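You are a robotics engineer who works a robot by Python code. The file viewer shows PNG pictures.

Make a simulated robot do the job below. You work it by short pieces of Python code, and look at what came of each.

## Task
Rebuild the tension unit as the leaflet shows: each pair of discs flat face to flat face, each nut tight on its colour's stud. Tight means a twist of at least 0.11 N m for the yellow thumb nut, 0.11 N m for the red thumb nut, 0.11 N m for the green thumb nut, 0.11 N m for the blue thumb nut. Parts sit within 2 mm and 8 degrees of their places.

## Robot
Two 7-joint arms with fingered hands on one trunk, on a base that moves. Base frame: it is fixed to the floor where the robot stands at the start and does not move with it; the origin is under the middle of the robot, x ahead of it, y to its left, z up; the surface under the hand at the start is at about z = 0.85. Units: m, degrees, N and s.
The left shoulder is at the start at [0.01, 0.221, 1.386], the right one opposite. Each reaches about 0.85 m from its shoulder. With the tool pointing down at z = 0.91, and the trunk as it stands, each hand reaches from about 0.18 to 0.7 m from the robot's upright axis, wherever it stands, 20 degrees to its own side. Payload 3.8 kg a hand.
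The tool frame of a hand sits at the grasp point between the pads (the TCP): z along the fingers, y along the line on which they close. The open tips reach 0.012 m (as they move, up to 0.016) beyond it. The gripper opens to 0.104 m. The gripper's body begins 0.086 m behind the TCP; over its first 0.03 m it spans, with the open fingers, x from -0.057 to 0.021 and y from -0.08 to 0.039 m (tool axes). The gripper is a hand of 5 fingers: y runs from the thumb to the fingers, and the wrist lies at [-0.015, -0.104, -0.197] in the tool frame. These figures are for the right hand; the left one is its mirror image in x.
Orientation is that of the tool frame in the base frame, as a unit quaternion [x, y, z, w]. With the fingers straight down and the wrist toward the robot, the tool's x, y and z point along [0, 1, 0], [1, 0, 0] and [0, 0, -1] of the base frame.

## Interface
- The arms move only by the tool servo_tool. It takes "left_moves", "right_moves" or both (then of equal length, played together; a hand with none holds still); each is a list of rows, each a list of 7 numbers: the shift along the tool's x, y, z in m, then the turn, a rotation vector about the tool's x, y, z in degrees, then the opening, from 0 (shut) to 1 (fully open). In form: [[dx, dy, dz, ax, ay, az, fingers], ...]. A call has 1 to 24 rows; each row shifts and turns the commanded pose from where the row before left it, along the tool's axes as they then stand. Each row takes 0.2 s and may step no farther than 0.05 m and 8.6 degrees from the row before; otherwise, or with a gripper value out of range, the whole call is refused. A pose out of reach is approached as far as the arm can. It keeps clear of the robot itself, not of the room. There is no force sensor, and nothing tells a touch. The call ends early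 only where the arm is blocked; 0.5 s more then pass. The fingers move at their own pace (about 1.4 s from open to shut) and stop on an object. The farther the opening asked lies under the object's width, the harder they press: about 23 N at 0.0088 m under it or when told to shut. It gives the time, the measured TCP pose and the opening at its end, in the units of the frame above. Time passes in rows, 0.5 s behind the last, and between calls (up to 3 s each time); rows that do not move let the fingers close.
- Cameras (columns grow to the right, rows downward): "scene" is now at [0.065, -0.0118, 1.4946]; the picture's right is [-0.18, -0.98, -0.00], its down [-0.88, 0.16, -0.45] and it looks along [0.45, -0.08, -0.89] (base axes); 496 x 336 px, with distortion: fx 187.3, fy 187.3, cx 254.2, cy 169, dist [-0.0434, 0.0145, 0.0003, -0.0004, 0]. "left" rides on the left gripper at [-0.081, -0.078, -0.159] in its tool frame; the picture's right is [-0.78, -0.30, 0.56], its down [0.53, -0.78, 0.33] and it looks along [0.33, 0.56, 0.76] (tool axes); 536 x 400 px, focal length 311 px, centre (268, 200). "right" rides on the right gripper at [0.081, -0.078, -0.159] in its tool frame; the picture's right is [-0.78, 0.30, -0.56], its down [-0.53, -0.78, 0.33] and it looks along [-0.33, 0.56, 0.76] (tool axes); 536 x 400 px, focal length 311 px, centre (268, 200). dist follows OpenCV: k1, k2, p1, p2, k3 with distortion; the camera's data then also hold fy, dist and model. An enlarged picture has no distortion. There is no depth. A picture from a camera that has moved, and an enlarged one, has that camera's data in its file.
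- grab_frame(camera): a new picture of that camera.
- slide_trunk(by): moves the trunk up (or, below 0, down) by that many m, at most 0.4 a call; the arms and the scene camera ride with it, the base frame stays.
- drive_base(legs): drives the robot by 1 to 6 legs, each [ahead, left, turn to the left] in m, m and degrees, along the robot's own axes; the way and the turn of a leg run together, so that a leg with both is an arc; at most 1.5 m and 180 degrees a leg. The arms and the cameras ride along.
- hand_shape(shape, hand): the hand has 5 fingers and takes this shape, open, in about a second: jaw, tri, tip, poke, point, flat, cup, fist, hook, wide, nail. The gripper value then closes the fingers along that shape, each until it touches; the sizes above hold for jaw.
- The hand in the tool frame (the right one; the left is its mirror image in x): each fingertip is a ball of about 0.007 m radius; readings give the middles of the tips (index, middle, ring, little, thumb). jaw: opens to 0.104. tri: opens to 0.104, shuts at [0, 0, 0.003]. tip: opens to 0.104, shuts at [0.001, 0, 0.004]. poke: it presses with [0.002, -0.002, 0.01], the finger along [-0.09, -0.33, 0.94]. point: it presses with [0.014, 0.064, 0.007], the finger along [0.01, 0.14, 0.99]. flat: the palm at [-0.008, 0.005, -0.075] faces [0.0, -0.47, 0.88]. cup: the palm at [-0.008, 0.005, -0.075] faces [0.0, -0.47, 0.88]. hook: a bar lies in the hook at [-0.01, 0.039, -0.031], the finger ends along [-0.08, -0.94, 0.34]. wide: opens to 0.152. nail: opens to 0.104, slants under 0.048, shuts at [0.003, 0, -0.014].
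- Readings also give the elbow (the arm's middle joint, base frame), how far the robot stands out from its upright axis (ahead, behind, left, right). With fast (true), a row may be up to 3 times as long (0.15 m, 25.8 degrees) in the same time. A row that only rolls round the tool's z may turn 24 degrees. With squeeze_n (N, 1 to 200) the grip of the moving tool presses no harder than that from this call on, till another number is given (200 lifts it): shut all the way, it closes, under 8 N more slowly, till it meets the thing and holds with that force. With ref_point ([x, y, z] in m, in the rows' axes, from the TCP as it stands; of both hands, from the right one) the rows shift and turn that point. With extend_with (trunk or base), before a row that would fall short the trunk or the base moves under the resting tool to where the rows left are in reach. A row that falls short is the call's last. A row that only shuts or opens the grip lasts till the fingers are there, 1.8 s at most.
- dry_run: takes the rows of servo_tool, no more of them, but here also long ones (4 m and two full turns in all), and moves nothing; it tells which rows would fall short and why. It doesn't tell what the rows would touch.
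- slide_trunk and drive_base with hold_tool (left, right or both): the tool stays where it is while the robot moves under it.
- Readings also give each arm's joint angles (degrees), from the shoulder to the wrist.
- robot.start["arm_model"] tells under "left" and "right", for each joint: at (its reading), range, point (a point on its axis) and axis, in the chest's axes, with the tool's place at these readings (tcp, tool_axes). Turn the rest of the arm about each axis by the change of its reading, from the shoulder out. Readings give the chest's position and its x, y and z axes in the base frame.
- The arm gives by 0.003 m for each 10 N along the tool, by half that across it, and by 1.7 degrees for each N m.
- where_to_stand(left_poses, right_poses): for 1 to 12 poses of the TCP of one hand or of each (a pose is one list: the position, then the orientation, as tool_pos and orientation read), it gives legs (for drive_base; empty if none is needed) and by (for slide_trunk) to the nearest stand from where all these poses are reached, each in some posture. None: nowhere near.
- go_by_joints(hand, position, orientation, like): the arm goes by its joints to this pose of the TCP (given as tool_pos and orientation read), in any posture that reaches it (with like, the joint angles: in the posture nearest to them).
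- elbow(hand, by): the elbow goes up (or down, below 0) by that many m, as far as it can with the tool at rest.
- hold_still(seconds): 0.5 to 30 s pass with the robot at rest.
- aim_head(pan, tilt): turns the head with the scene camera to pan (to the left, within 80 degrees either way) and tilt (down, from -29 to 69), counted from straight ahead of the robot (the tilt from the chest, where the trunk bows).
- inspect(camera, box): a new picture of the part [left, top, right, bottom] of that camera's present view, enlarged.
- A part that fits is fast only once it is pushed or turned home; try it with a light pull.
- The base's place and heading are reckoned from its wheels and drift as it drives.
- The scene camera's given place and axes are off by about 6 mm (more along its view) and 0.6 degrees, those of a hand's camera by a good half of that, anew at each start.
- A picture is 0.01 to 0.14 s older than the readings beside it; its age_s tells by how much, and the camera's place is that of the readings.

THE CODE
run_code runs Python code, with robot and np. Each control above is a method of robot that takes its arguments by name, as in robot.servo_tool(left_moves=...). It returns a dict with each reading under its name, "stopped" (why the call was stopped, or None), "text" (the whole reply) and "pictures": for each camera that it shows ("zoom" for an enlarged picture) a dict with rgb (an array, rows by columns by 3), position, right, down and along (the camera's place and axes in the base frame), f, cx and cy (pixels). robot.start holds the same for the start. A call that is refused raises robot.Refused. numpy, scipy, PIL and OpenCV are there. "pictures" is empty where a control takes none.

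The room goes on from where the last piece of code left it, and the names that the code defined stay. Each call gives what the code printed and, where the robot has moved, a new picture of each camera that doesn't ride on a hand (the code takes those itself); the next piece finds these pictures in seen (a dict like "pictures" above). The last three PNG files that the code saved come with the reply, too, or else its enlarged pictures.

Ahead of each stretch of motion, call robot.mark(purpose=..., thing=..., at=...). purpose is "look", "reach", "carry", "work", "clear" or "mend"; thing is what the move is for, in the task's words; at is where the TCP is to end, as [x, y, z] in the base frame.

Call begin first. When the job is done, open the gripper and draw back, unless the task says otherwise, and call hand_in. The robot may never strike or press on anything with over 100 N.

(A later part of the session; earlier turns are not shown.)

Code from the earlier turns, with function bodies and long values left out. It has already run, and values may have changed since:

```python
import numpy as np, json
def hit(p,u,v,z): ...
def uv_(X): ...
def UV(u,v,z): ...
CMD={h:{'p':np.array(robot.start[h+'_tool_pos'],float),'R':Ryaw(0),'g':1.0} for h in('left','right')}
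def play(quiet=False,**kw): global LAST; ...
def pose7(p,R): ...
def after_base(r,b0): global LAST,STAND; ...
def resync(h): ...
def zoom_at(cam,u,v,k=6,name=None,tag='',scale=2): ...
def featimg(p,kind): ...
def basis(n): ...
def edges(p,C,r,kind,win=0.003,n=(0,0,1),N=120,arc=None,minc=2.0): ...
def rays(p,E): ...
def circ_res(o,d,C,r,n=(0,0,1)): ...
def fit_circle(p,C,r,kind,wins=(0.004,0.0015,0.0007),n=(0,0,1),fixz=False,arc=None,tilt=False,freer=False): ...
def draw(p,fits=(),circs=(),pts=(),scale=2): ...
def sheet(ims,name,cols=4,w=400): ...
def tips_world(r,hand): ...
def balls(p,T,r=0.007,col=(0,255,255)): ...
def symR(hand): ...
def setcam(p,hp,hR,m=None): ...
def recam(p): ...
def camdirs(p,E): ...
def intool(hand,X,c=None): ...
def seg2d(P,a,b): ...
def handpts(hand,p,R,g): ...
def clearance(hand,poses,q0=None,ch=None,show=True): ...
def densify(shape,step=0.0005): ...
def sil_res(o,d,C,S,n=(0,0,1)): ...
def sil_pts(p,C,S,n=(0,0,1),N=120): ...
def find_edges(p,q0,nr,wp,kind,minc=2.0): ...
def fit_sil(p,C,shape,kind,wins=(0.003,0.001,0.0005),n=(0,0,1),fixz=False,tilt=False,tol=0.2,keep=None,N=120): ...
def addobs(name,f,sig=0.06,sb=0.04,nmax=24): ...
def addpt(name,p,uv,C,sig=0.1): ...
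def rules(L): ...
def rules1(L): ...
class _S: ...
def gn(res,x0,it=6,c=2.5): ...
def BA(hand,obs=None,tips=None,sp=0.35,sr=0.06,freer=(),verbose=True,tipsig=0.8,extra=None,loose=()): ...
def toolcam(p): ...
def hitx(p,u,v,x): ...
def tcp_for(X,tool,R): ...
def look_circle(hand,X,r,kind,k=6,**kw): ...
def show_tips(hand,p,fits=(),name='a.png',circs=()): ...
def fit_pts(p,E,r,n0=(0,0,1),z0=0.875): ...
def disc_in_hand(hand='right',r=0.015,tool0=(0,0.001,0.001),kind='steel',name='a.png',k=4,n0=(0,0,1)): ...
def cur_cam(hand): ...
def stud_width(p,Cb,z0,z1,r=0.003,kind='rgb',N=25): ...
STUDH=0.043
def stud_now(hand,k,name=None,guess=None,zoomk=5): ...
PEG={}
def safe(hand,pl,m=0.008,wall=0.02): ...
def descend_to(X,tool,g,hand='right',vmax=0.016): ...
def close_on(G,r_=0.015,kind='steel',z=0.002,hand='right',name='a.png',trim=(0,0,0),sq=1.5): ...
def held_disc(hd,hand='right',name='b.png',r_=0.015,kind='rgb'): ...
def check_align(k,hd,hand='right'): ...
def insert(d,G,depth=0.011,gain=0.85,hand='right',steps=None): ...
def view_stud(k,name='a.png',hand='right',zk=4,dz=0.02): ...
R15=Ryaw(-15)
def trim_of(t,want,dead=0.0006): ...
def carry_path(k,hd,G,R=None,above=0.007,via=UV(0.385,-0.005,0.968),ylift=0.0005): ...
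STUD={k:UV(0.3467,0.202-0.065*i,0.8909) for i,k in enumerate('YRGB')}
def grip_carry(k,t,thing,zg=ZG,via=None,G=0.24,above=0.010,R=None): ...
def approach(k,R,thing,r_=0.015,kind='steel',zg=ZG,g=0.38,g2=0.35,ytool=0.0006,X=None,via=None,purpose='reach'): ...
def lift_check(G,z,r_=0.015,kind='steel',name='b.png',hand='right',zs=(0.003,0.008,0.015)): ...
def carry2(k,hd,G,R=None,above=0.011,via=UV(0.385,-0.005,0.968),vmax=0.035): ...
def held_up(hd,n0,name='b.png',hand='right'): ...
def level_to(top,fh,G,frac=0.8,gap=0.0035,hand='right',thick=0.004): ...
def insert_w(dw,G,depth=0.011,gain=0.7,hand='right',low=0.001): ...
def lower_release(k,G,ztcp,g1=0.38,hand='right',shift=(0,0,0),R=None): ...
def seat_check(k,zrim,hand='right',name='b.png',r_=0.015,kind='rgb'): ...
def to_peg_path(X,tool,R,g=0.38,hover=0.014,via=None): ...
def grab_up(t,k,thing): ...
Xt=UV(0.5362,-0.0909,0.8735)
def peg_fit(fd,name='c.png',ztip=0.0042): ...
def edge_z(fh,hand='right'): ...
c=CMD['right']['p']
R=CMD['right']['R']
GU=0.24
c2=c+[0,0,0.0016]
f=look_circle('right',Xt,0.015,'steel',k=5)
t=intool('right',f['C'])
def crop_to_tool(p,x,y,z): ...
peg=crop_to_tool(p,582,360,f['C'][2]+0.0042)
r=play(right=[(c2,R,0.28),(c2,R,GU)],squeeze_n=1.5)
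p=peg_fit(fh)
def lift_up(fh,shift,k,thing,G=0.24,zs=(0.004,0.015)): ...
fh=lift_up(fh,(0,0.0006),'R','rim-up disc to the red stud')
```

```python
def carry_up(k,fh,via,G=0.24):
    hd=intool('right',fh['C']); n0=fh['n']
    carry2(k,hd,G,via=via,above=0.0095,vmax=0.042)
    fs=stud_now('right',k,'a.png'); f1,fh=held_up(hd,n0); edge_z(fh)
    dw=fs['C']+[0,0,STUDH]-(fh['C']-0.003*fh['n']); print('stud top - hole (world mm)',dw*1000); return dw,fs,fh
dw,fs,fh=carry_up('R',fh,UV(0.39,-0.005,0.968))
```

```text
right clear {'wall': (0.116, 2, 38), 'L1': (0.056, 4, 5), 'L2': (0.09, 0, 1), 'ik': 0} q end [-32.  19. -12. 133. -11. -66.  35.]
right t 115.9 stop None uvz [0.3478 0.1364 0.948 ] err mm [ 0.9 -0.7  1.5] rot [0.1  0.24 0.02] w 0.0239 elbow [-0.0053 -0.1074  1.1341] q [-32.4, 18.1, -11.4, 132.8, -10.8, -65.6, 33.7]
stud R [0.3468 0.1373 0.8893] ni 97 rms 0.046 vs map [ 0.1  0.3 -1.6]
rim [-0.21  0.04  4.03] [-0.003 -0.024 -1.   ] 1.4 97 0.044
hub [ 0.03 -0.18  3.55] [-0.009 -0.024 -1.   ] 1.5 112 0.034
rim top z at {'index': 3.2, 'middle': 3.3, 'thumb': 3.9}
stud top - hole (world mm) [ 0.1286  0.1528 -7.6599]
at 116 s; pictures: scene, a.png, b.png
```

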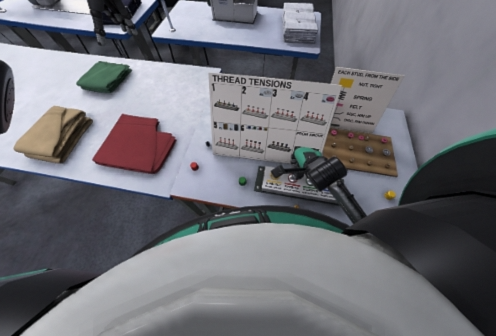

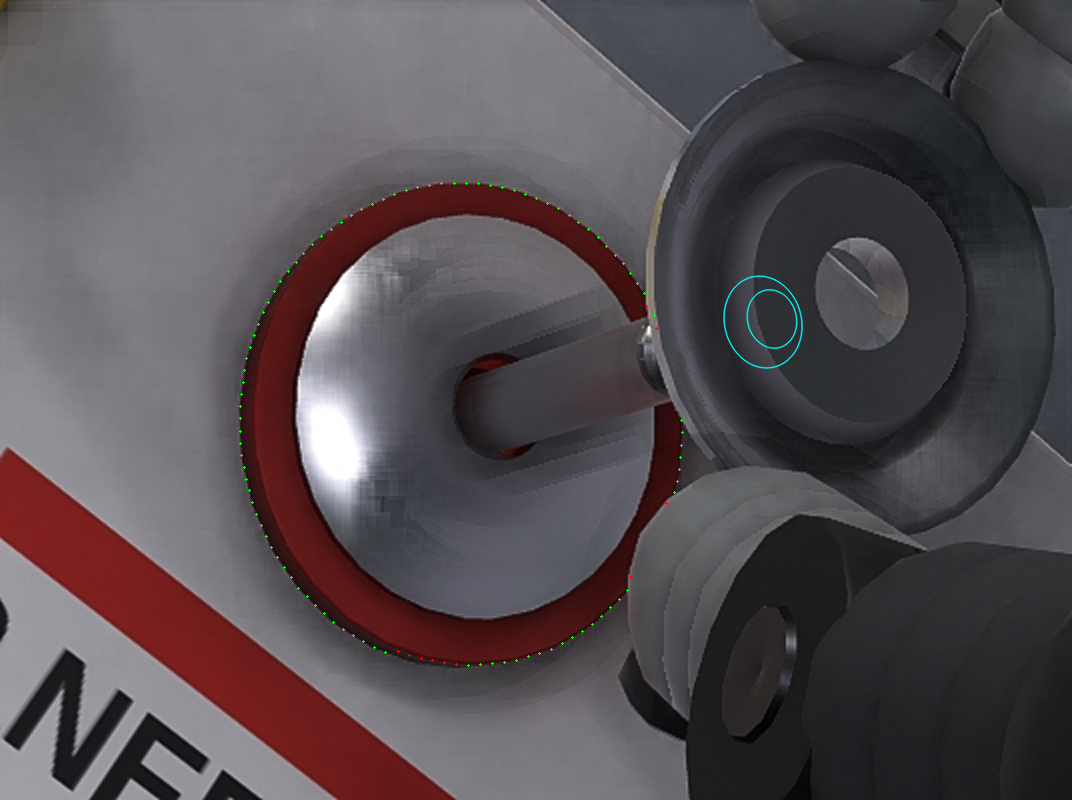

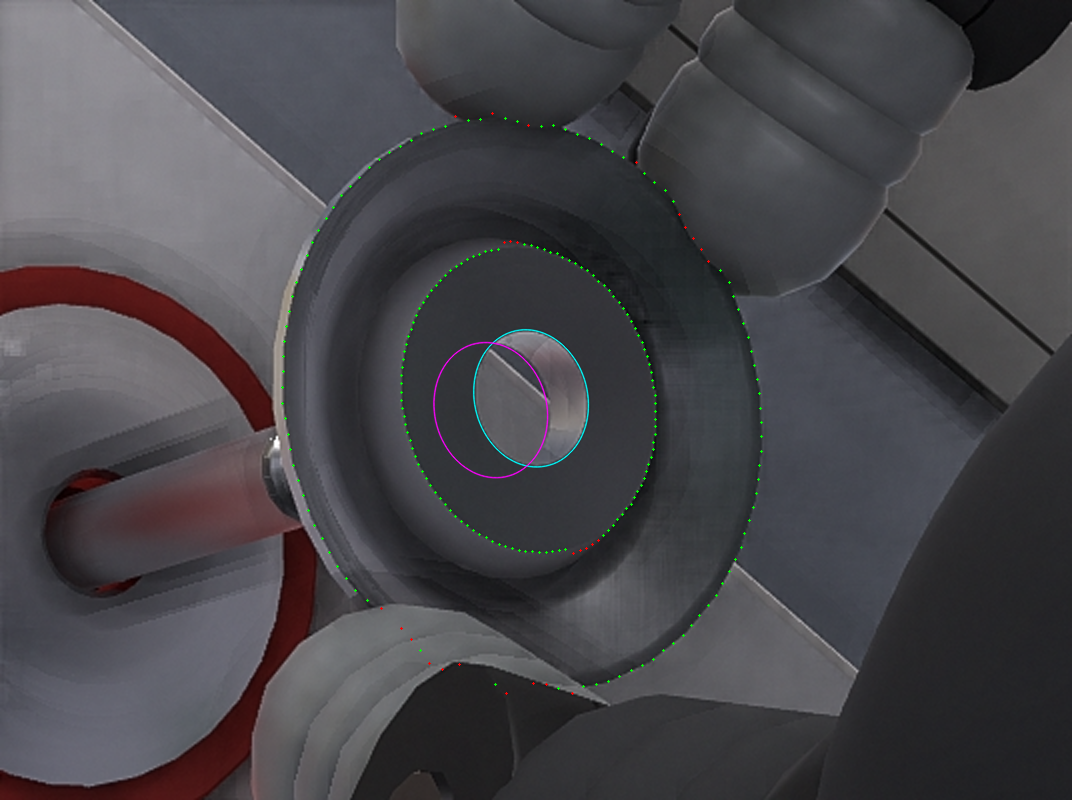

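```python
r=insert_w(dw,0.24); p=view_stud('R')
```

```text
right t 117.4 stop None uvz [0.3478 0.1363 0.9286] err mm [ 0.9 -0.9 -0.3] rot [0.18 0.15 0.02] w 0.0239 elbow [-0.0057 -0.1067  1.1349] q [-32.5, 17.8, -11.6, 129.7, -11.4, -62.5, 34.4]
at 117 s; pictures: scene, a.png
```

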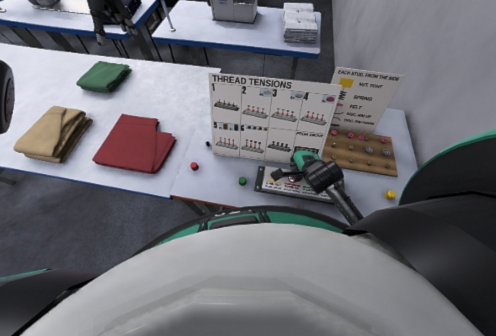

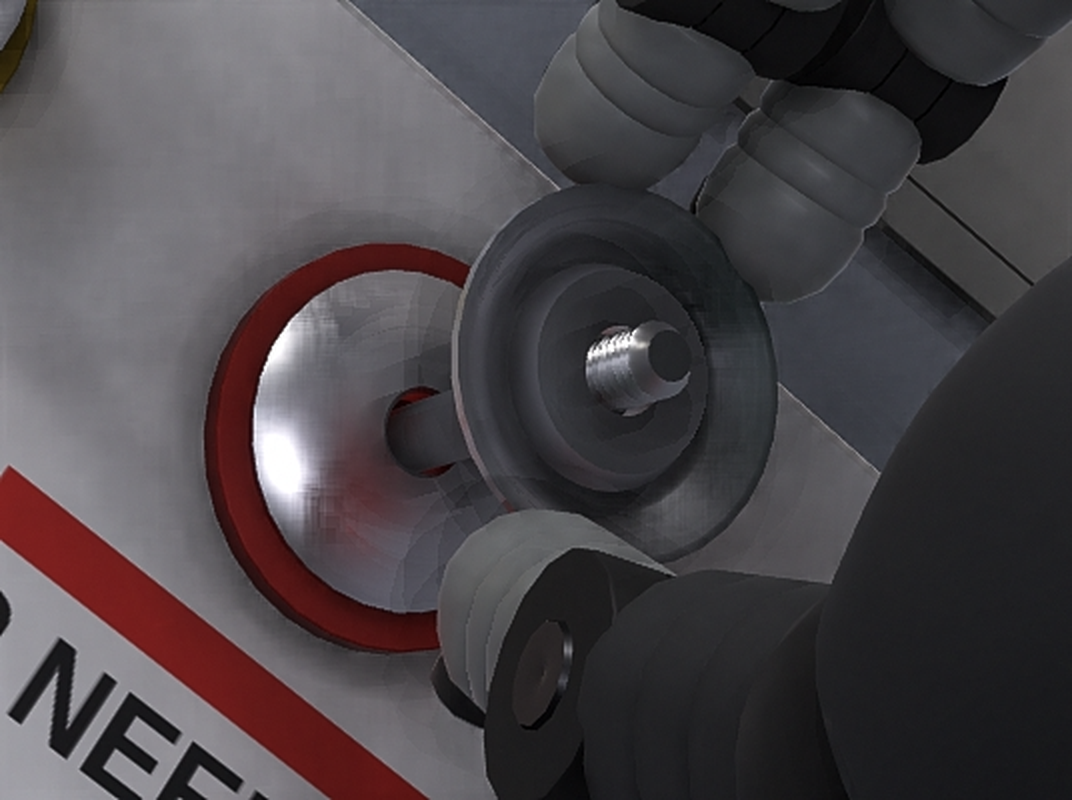

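```python
r=lower_release('R',0.24,0.020); seat_check('R',0.008)
for k in PEG:
    if k[0]=='u': PEG[k]=np.r_[PEG[k][:2],0.8733]
ZU=0.0026
t=approach('u3',R15,'third rim-up disc',zg=ZU,g2=0.33,ytool=0.0005)
```

```text
right t 119.3 stop None uvz [0.3466 0.1367 0.9117] err mm [-0.3 -0.5  0.8] rot [0.1  0.24 0.02] w 0.036 elbow [-0.0084 -0.1034  1.1336] q [-32.5, 17.2, -12.1, 126.5, -12.6, -59.6, 35.1]
base [0.3472 0.1369 0.8899] 72 part rel mm [-0.39  0.6   8.5 ] n [-0.02   0.023  1.   ] 106
right clear {'wall': (0.111, 10, 38), 'L1': (0.022, 5, 5), 'L2': (0.074, 13, 1), 'ik': 0.0001} q end [-20.  45.  14.  85.  47. -39.   2.]
right t 122.6 stop None uvz [ 0.5367 -0.1616  0.8916] err mm [ 1.  -0.8 -0.3] rot [ 0.07 -0.09  0.21] w 0.0361 elbow [ 0.1205 -0.2005  1.1887] q [-19.6, 45.2, 13.4, 84.0, 47.9, -39.1, 1.2]
hover [ 0.5356 -0.1608  0.8731] map [ 0.5362 -0.1608  0.8733] 119 0.032
right t 123.7 stop None uvz [ 0.5358 -0.1615  0.8753] err mm [ 0.4 -0.6 -0.5] rot [0.   0.   0.14] w 0.0331 elbow [ 0.122  -0.1954  1.1802] q [-17.9, 44.2, 11.5, 81.0, 48.0, -37.1, -0.4]
at grip [-0.14  0.39  2.22] [ 0.5358 -0.161   0.8736] 120
at 124 s; pictures: scene, b.png, a.png
```

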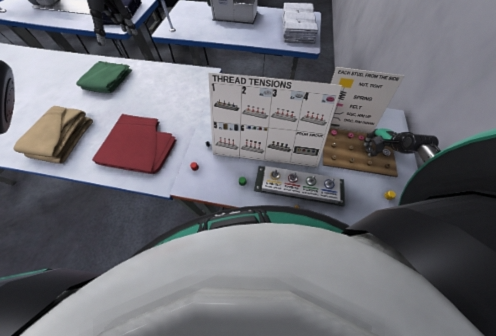

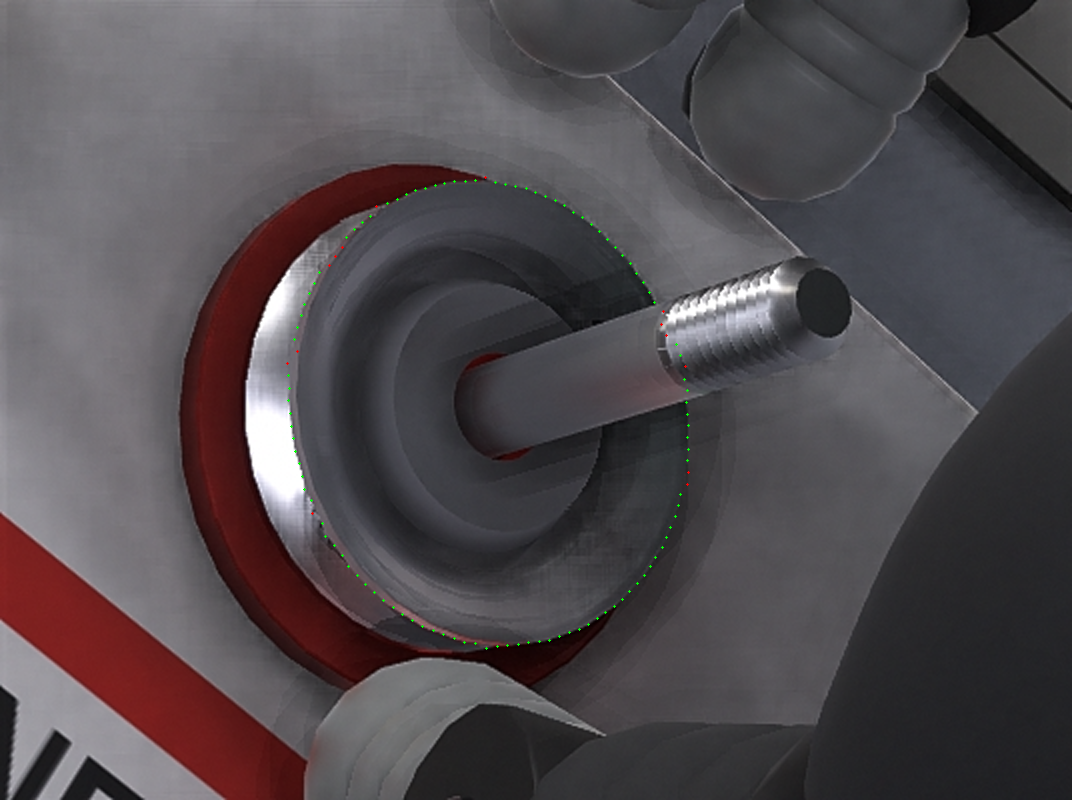

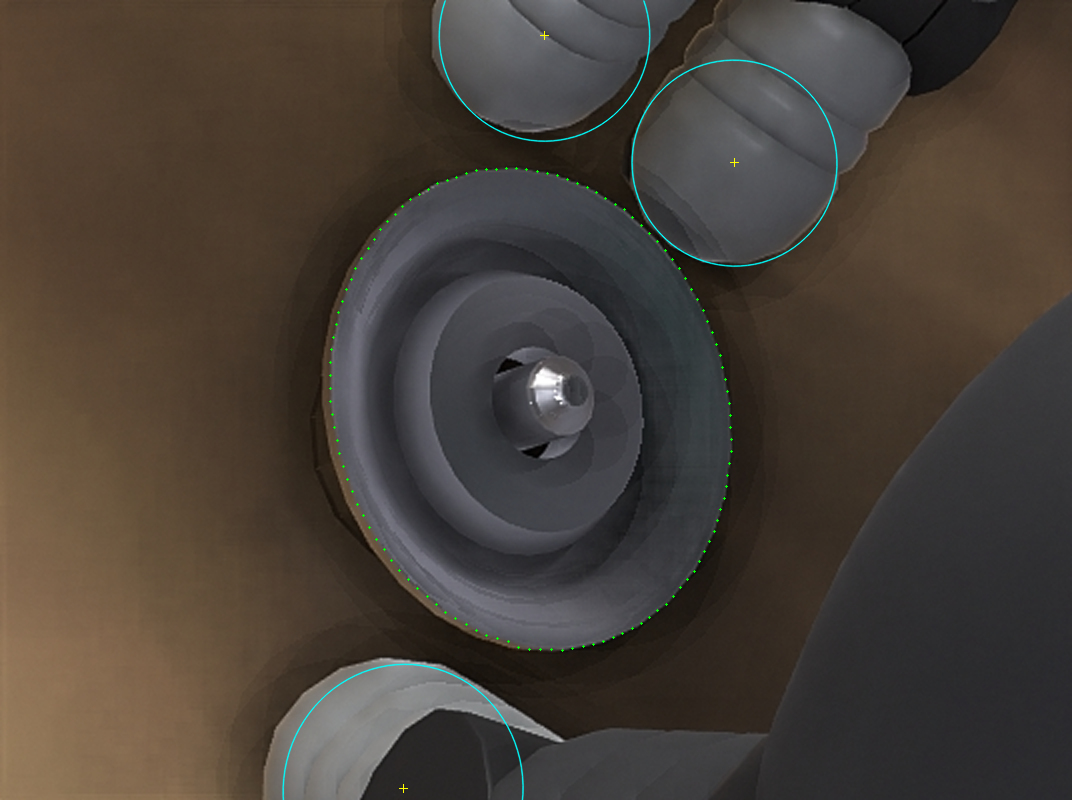

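```python
def close_up(t,trim=None):
    R=CMD['right']['R']; c=CMD['right']['p']+(R@np.array(trim) if trim is not None else 0)
    r=play(right=[(c,R,0.28),(c,R,0.24)],squeeze_n=1.5)
    f1,fh=held_up(np.array([0,0.0003,t[2]]),np.array([0,0,1.]),name='b.png'); edge_z(fh); off=(intool('right',fh['C'])-t)[:2]; print('disc - peg',off*1000); peg_fit(fh); return fh,off
fh,off=close_up(t)
assert fh['n'][2]>np.cos(np.radians(2.5)) and fh['ni']>90
fh=lift_up(fh,-off*0.9,'G','rim-up disc to the green stud')
```

```text
right t 124.8 stop None uvz [ 0.5358 -0.1616  0.8755] err mm [ 0.4 -0.7 -0.3] rot [ 0.07 -0.09  0.14] w 0.0264 elbow [ 0.122  -0.1954  1.1802] q [-17.9, 44.2, 11.6, 81.1, 47.9, -37.1, -0.3]
rim [0.44 0.69 2.25] [ 0.023 -0.015 -1.   ] 1.6 96 0.054
hub [0.24 0.89 2.13] [-0.005  0.003 -1.   ] 0.3 112 0.037
rim top z at {'index': 2.1, 'middle': 2.2, 'thumb': 2.1}
disc - peg [0.3783 0.5007]
right t 125.7 stop None uvz [ 0.536  -0.1614  0.8923] err mm [ 1.1 -0.1  1.5] rot [ 0.07 -0.09  0.14] w 0.0231 elbow [ 0.1174 -0.1992  1.186 ] q [-19.6, 45.1, 13.4, 84.0, 47.8, -39.0, 1.1]
[[0.0081, 0.0185, 0.0039], [-0.0094, 0.0186, 0.0043], [-0.0249, -0.0073, -0.0567], [-0.0372, -0.0085, -0.0642], [0.0004, -0.0202, 0.003]]
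rim [0.48 0.45 2.66] [ 0.013  0.    -1.   ] 0.7 88 0.076
hub [0.42 0.38 2.53] [-0.004 -0.01  -1.   ] 0.6 109 0.039
rim top z at {'index': 2.4, 'middle': 2.4, 'thumb': 2.7}
at 126 s; pictures: scene, b.png, c.png, a.png
```

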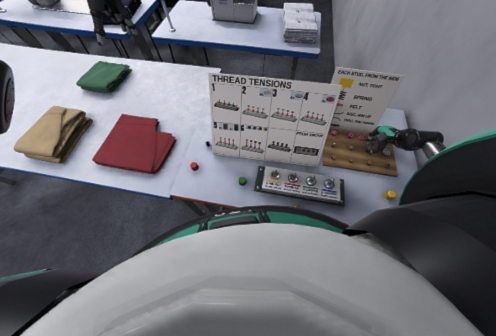

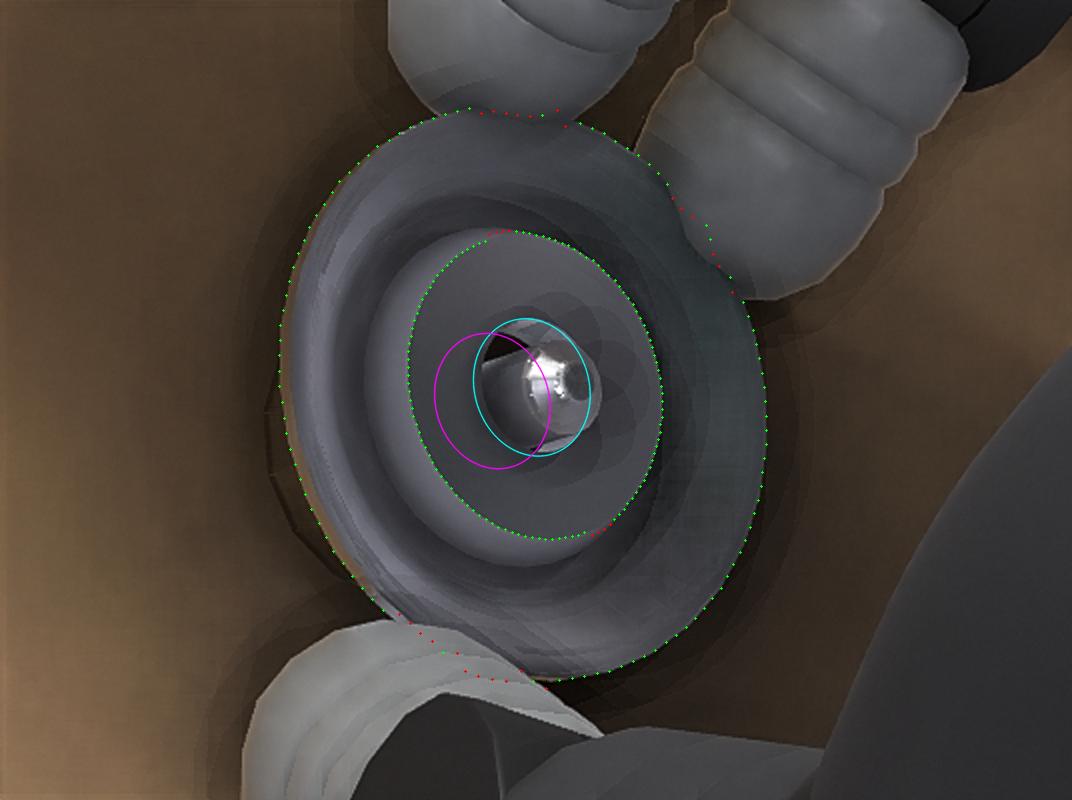

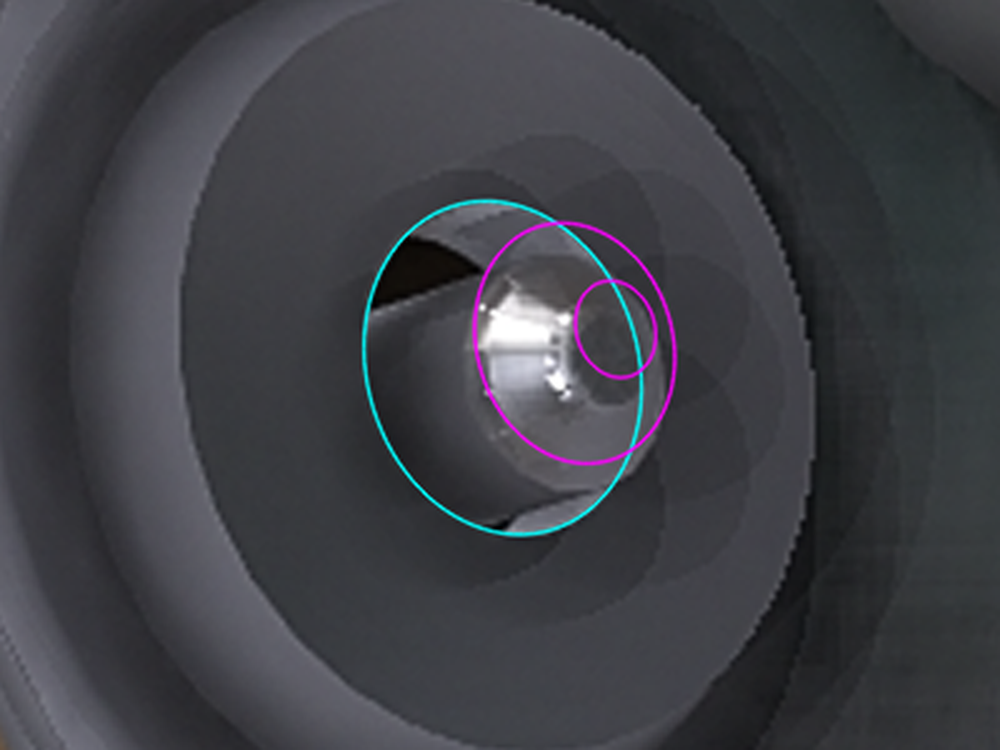

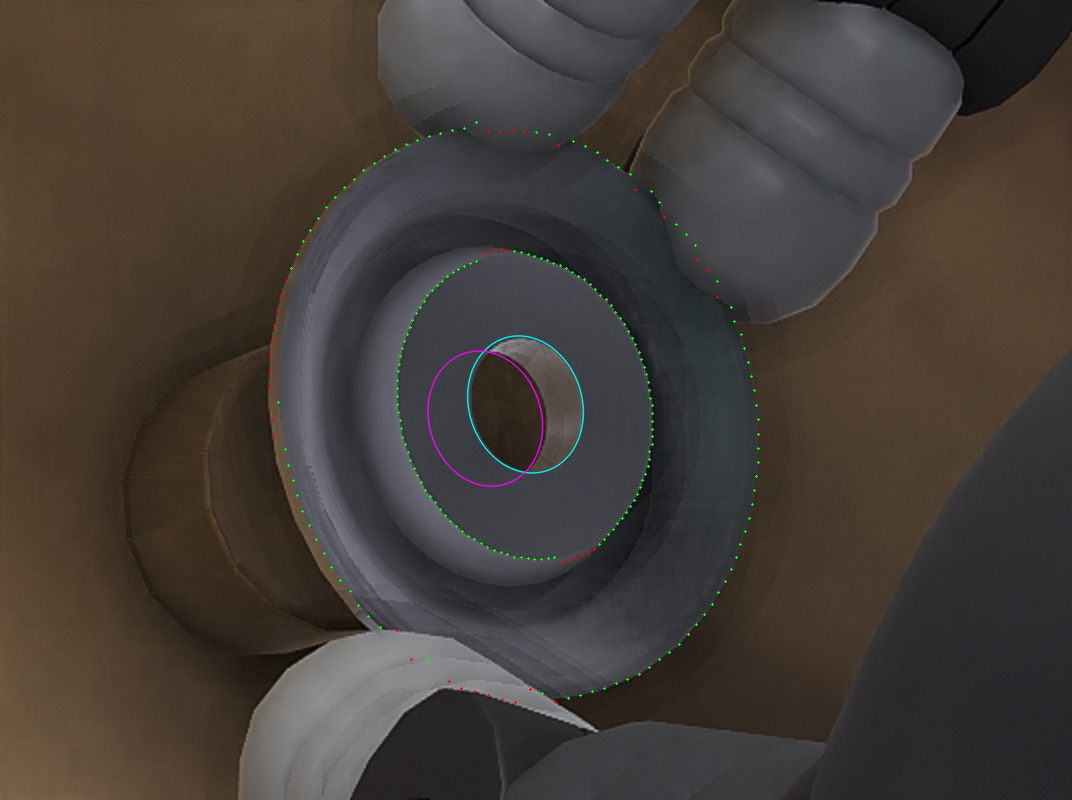

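```python
dw,fs,fh=carry_up('G',fh,UV(0.39,-0.005,0.968))
```

```text
right clear {'wall': (0.108, 1, 38), 'L1': (0.065, 6, 5), 'L2': (0.091, 0, 1), 'ik': 0} q end [-41.  20.  -0. 136.  -5. -60.  34.]
right t 128.4 stop None uvz [0.3478 0.0701 0.9452] err mm [ 1.4 -1.4 -0.7] rot [0.   0.   0.14] w 0.023 elbow [-0.0329 -0.1304  1.1595] q [-41.2, 19.0, -0.1, 135.2, -5.1, -60.1, 33.1]
stud G [0.3454 0.0717 0.8898] ni 94 rms 0.043 vs map [-1.3 -0.3 -1.1]
rim [0.17 0.6  3.7 ] [-0.001 -0.02  -1.   ] 1.2 98 0.058
hub [0.57 0.25 2.91] [-0.007 -0.013 -1.   ] 0.9 109 0.041
rim top z at {'index': 2.7, 'middle': 2.8, 'thumb': 3.1}
stud top - hole (world mm) [-1.2993  0.0295 -7.2149]
at 128 s; pictures: scene, a.png, b.png
```

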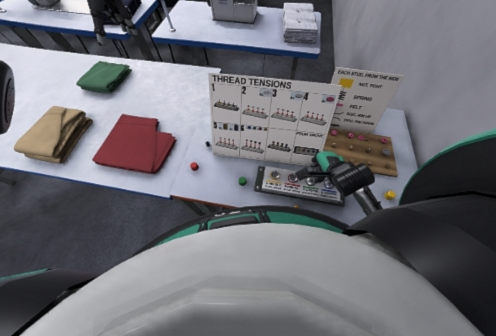

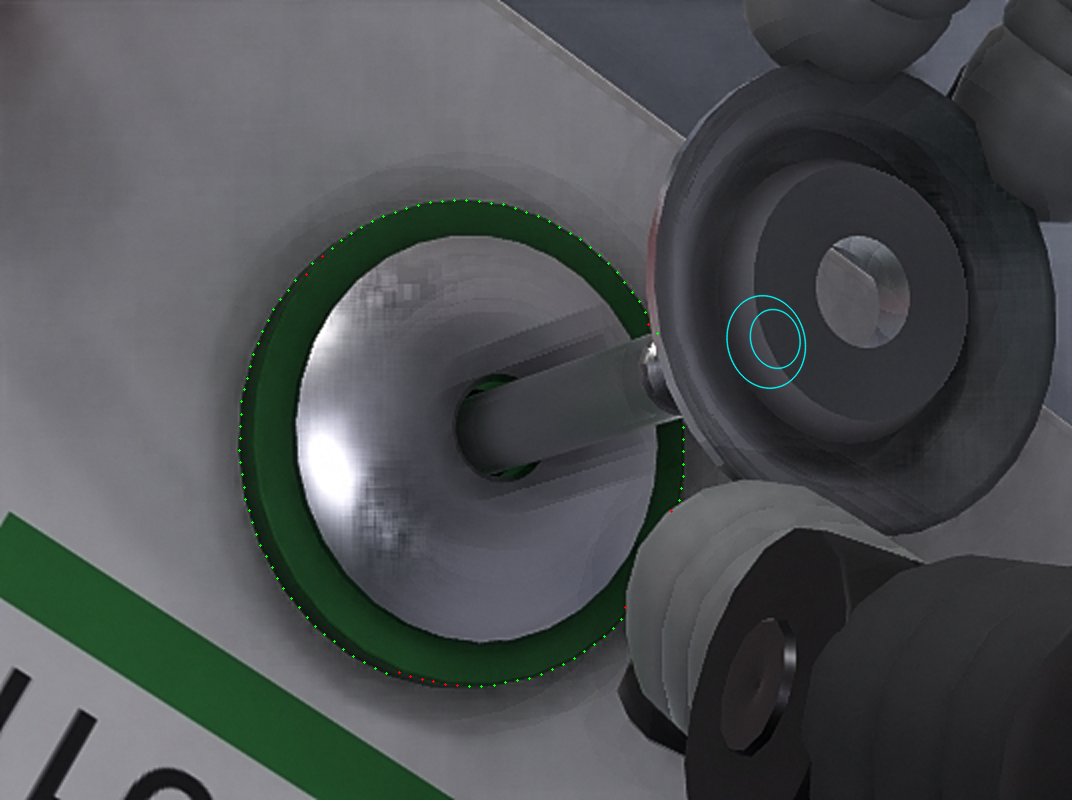

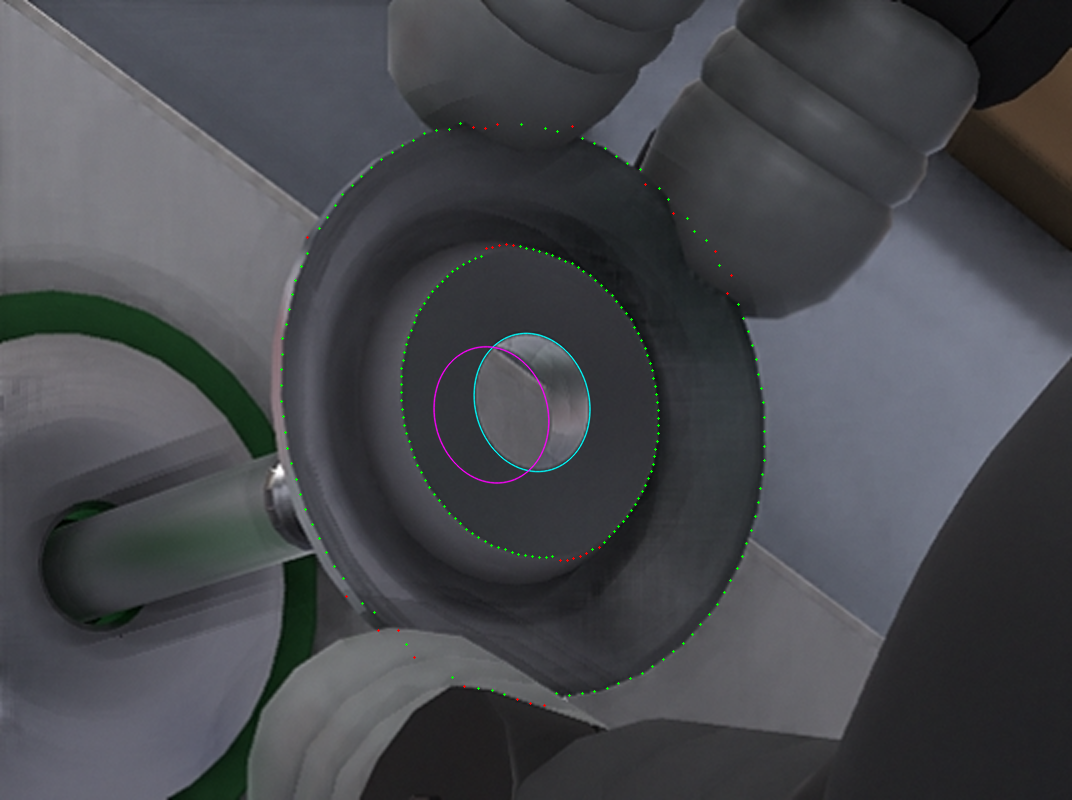

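```python
r=insert_w(dw,0.24,gain=0.55); p=view_stud('G')
```

```text
right t 129.8 stop None uvz [0.3458 0.0712 0.9285] err mm [ 0.1 -0.1 -0.2] rot [ 0.07 -0.09  0.21] w 0.023 elbow [-0.0316 -0.1248  1.1589] q [-41.2, 18.3, -0.9, 132.3, -6.3, -57.2, 33.5]
at 130 s; pictures: scene, a.png
```

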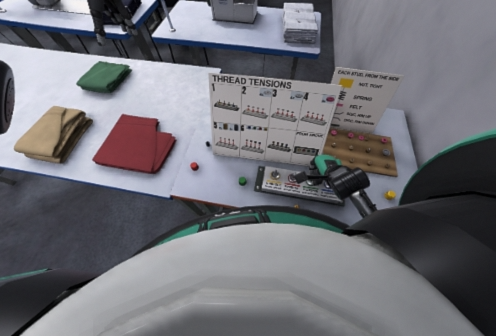

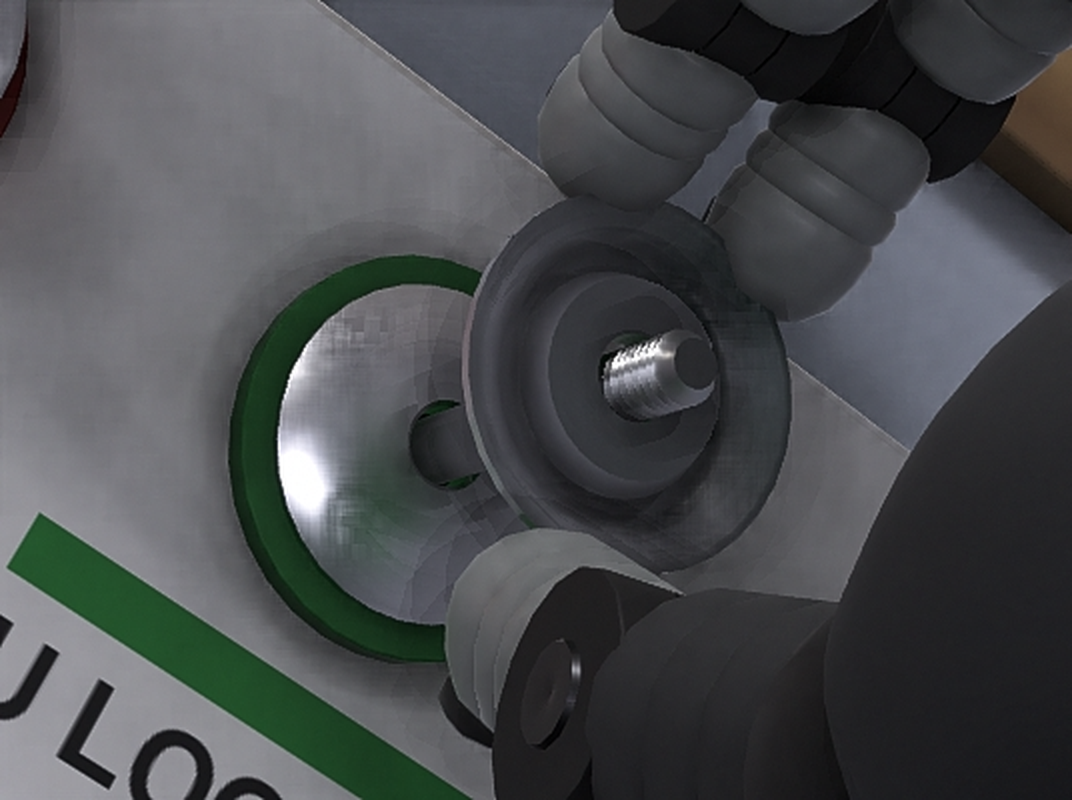

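```python
r=lower_release('G',0.24,0.020); seat_check('G',0.008)
STUD={k:np.r_[v[:2],0.8902] for k,v in STUD.items()}
t=approach('u4',R15,'fourth rim-up disc',zg=ZU,g2=0.33,ytool=0.0005,via=UV(0.40,-0.02,0.965))
```

```text
right t 131.6 stop None uvz [0.3465 0.0715 0.91  ] err mm [ 0.8  0.2 -0.9] rot [ 0.07 -0.09  0.14] w 0.0363 elbow [-0.0384 -0.1226  1.1562] q [-40.6, 17.6, -1.6, 128.9, -7.4, -54.5, 33.9]
base [0.3463 0.0707 0.8902] 68 part rel mm [-0.33  0.19  8.73] n [-0.01   0.024  1.   ] 106
right clear {'wall': (0.077, 13, 29), 'L1': (0.06, 3, 5), 'L2': (0.08, 13, 5), 'ik': 0.0002} q end [-22.  52.  14.  74.  66. -34. -13.]
right t 134.9 stop None uvz [ 0.5348 -0.2311  0.8929] err mm [-0.7 -0.3  1. ] rot [ 0.07 -0.09  0.14] w 0.0362 elbow [ 0.1276 -0.216   1.2101] q [-21.1, 50.9, 15.2, 73.8, 65.5, -35.2, -14.0]
hover [ 0.5361 -0.2308  0.8722] map [ 0.536  -0.2308  0.8733] 120 0.037
right t 136.0 stop None uvz [ 0.5376 -0.23    0.8753] err mm [2.1 0.9 0.1] rot [ 0.14 -0.18  0.14] w 0.0328 elbow [ 0.133  -0.2054  1.2011] q [-17.7, 49.5, 12.6, 69.9, 66.3, -33.7, -17.1]
at grip [-0.59 -1.11  1.98] [ 0.5345 -0.2316  0.8733] 113
at 136 s; pictures: scene, b.png, a.png
```

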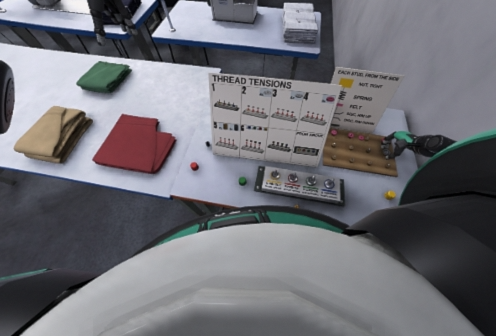

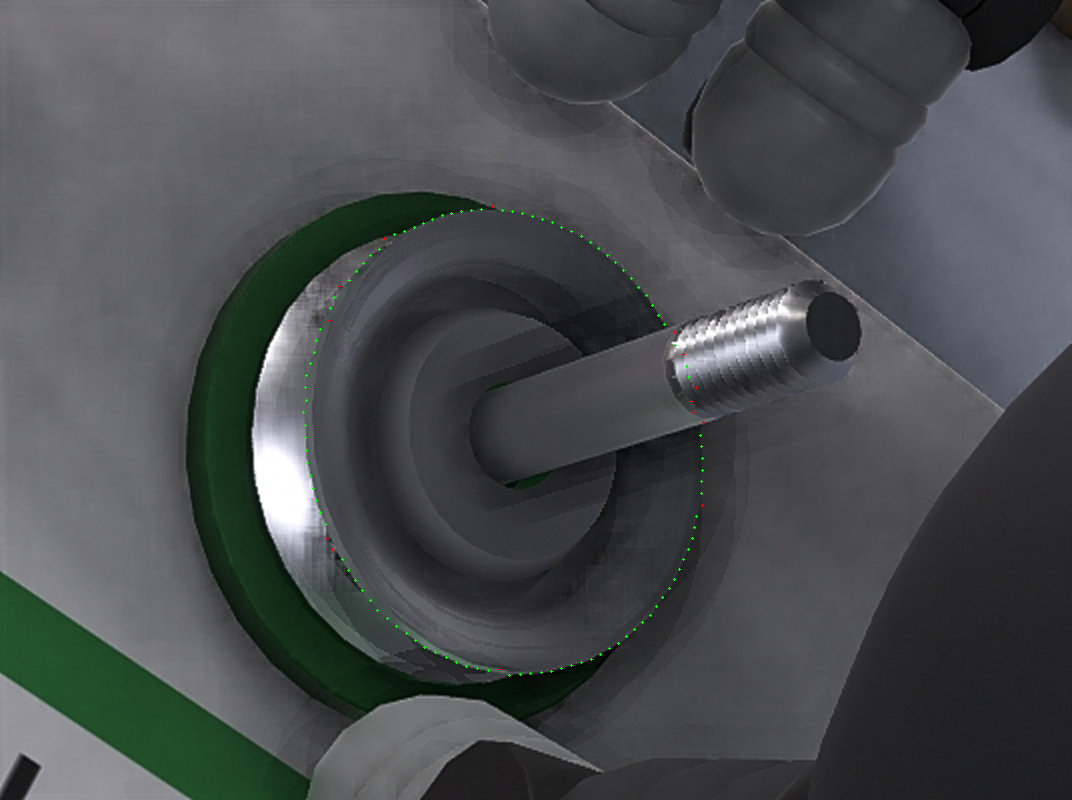

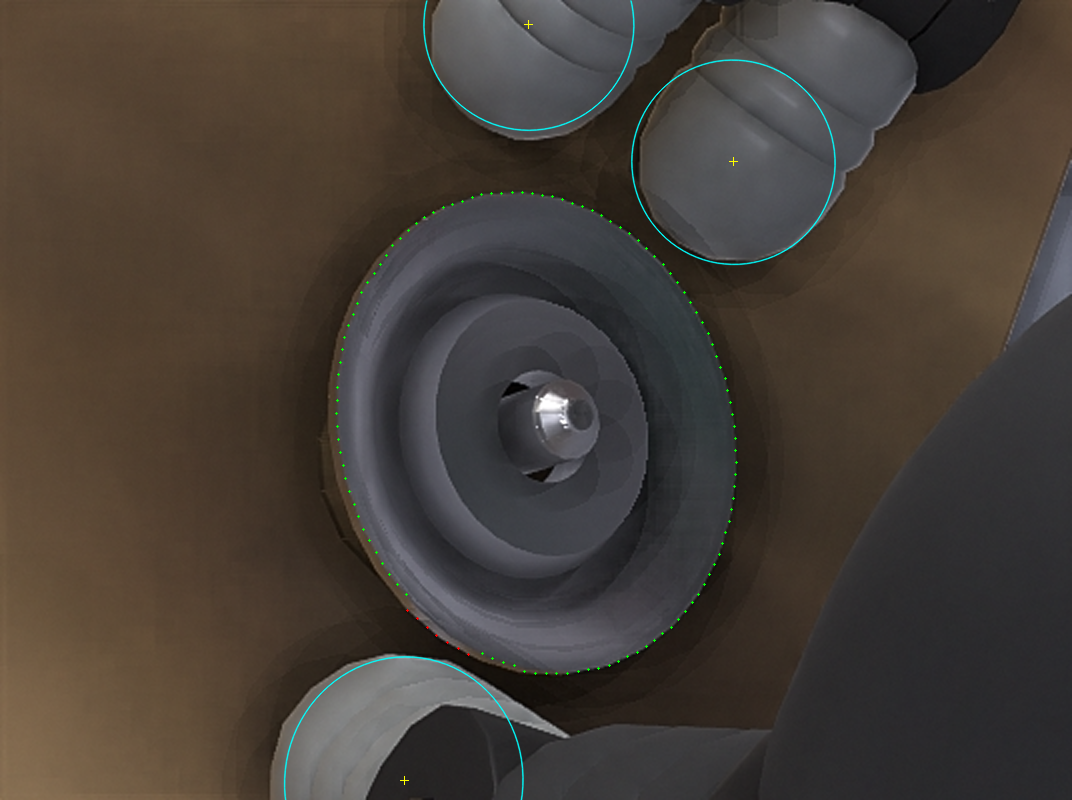

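```python
def trim_look(trim,g,X,r_=0.015,kind='steel',hand='right'):
    R=CMD[hand]['R']; c=CMD[hand]['p']+R@np.array(trim); play(**{hand:[(c,R,g)]})
    f=look_circle(hand,X,r_,kind,k=5); t=intool(hand,f['C']); print('at grip',(t*1000).round(2),f['ni']); show_tips(hand,f['pic'],[f]); return t
t=trim_look((-0.0004,-0.0009,-0.0003),0.30,PEG['u4'])
```

```text
right t 136.7 stop None uvz [ 0.5365 -0.2321  0.8765] err mm [ 1.8 -0.7  1. ] rot [0.   0.   0.14] w 0.0295 elbow [ 0.1347 -0.2067  1.2042] q [-18.1, 49.6, 12.8, 70.0, 66.5, -33.7, -17.2]
at grip [0.79 0.44 2.19] 112
at 137 s; pictures: scene, a.png
```

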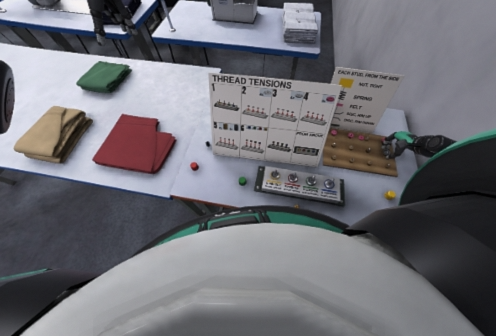

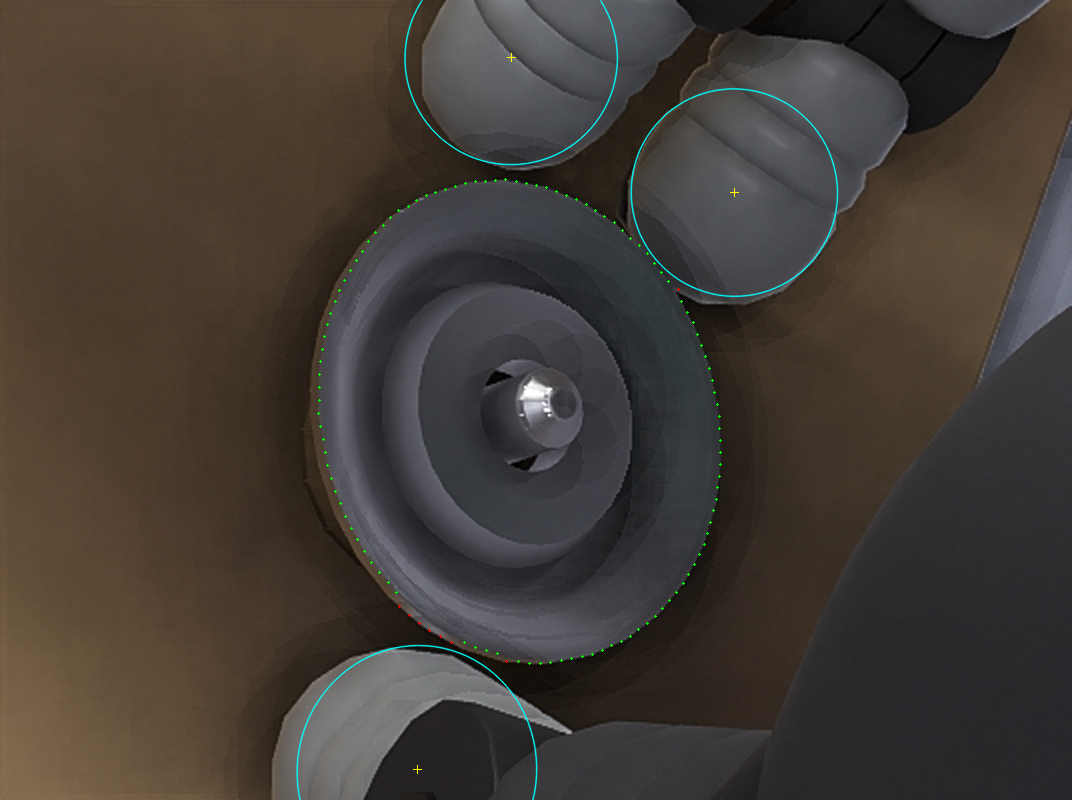

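```python
def close_up(t):
    R=CMD['right']['R']; c=CMD['right']['p']
    r=play(right=([(c,R,0.28)] if CMD['right']['g']>0.31 else [])+[(c,R,0.24)],squeeze_n=1.5)
    f1,fh=held_up(np.array([0,0.0003,t[2]]),np.array([0,0,1.]),name='b.png'); edge_z(fh); off=(intool('right',fh['C'])-t)[:2]; print('disc - peg',off*1000); return fh,off
fh,off=close_up(t)
assert fh['n'][2]>np.cos(np.radians(2.5)) and fh['ni']>90
fh=lift_up(fh,-off*0.7,'B','rim-up disc to the blue stud')
```

```text
right t 137.6 stop None uvz [ 0.5365 -0.232   0.8766] err mm [ 1.8 -0.6  1.1] rot [ 0.07 -0.09  0.14] w 0.0224 elbow [ 0.1344 -0.2088  1.2012] q [-18.1, 49.5, 12.9, 70.0, 66.5, -33.7, -17.2]
rim [0.52 1.56 3.07] [ 0.033 -0.02  -0.999] 2.2 88 0.063
hub [1.02 1.24 1.67] [-0.006  0.004 -1.   ] 0.4 112 0.04
rim top z at {'index': 1.7, 'middle': 1.8, 'thumb': 1.6}
disc - peg [0.2283 0.8005]
right t 138.4 stop None uvz [ 0.5353 -0.2319  0.8904] err mm [ 1.2 -0.3 -0.1] rot [ 0.07 -0.09  0.14] w 0.0236 elbow [ 0.1332 -0.2132  1.2099] q [-20.6, 50.7, 14.9, 73.2, 65.7, -35.0, -14.5]
[[0.0092, 0.02, 0.005], [-0.0094, 0.0204, 0.0044], [-0.025, -0.007, -0.0572], [-0.0364, -0.0077, -0.0628], [-0.0001, -0.0192, 0.003]]
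rim [0.91 0.96 2.45] [-0.006  0.004 -1.   ] 0.4 98 0.063
hub [0.95 0.94 1.86] [-0.037  0.024 -0.999] 2.5 109 0.044
rim top z at {'index': 1.9, 'middle': 2.4, 'thumb': 1.5}
at 138 s; pictures: scene, b.png, a.png
```

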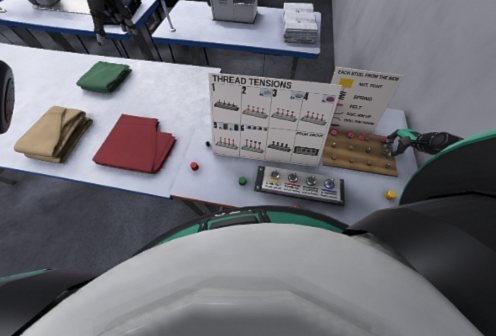

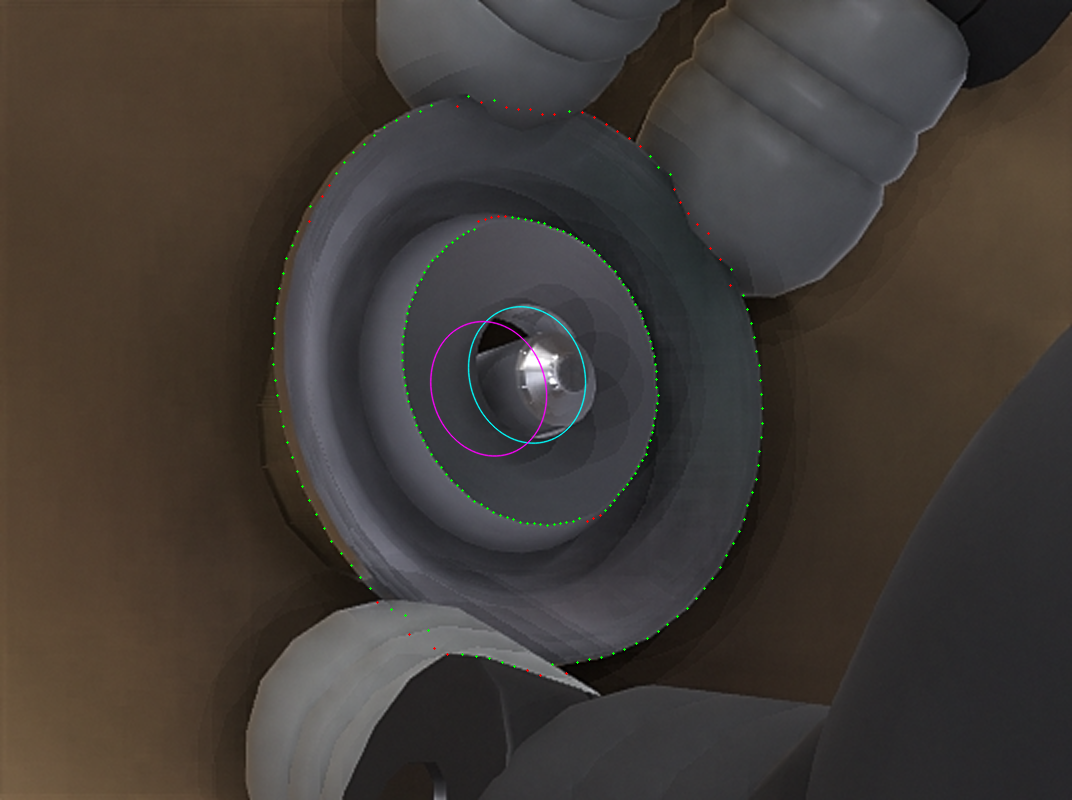

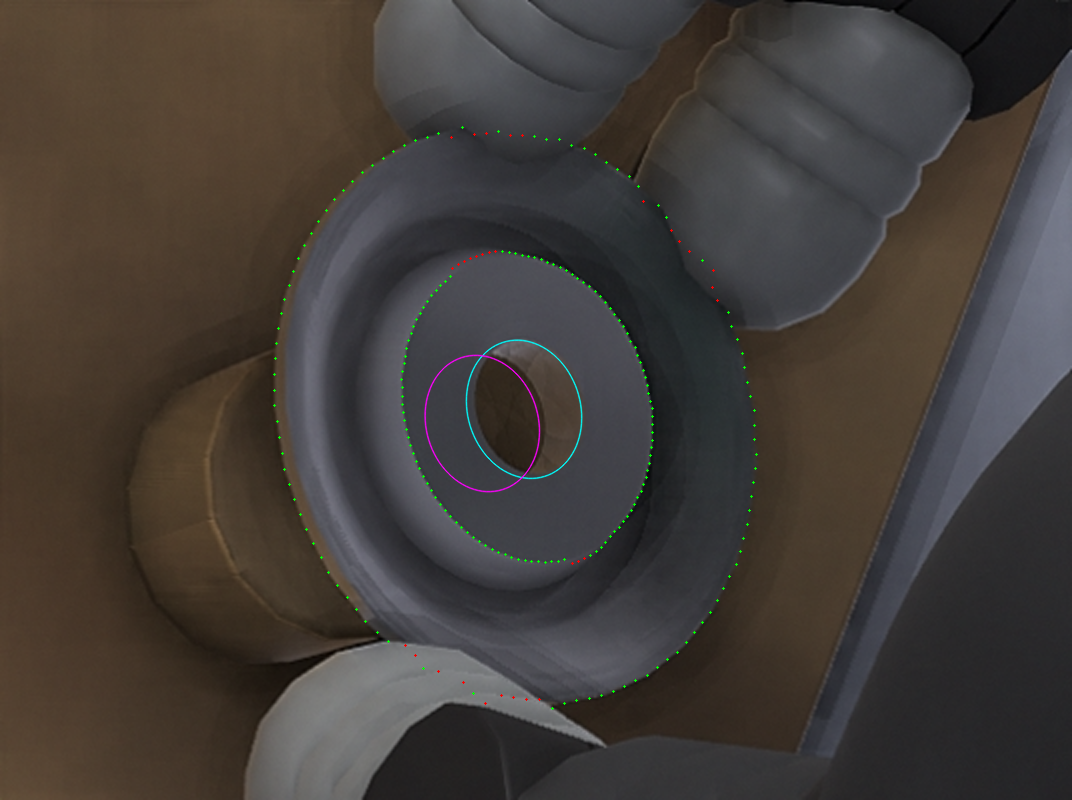

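```python
dw,fs,fh=carry_up('B',fh,None)
```

```text
right clear {'wall': (0.076, 0, 29), 'L1': (0.088, 11, 5), 'L2': (0.096, 0, 5), 'ik': 0.0001} q end [-50.  22.  12. 135.   7. -53.  28.]
right t 141.1 stop None uvz [0.347  0.0049 0.9442] err mm [ 1.1 -1.1 -0.4] rot [0.   0.   0.14] w 0.0236 elbow [-0.0511 -0.1507  1.1864] q [-49.4, 20.4, 12.9, 135.0, 7.6, -52.5, 26.2]
stud B [0.3461 0.0073 0.8899] ni 100 rms 0.045 vs map [-0.6  0.3 -0.3]
rim [0.72 1.14 2.9 ] [-0.058  0.029 -0.998] 3.7 93 0.056
hub [1.14 0.75 2.07] [-0.063  0.032 -0.997] 4.1 110 0.032
rim top z at {'index': 2.1, 'middle': 2.9, 'thumb': 1.6}
stud top - hole (world mm) [-0.2976  0.0408 -6.6019]
at 141 s; pictures: scene, a.png, b.png
```

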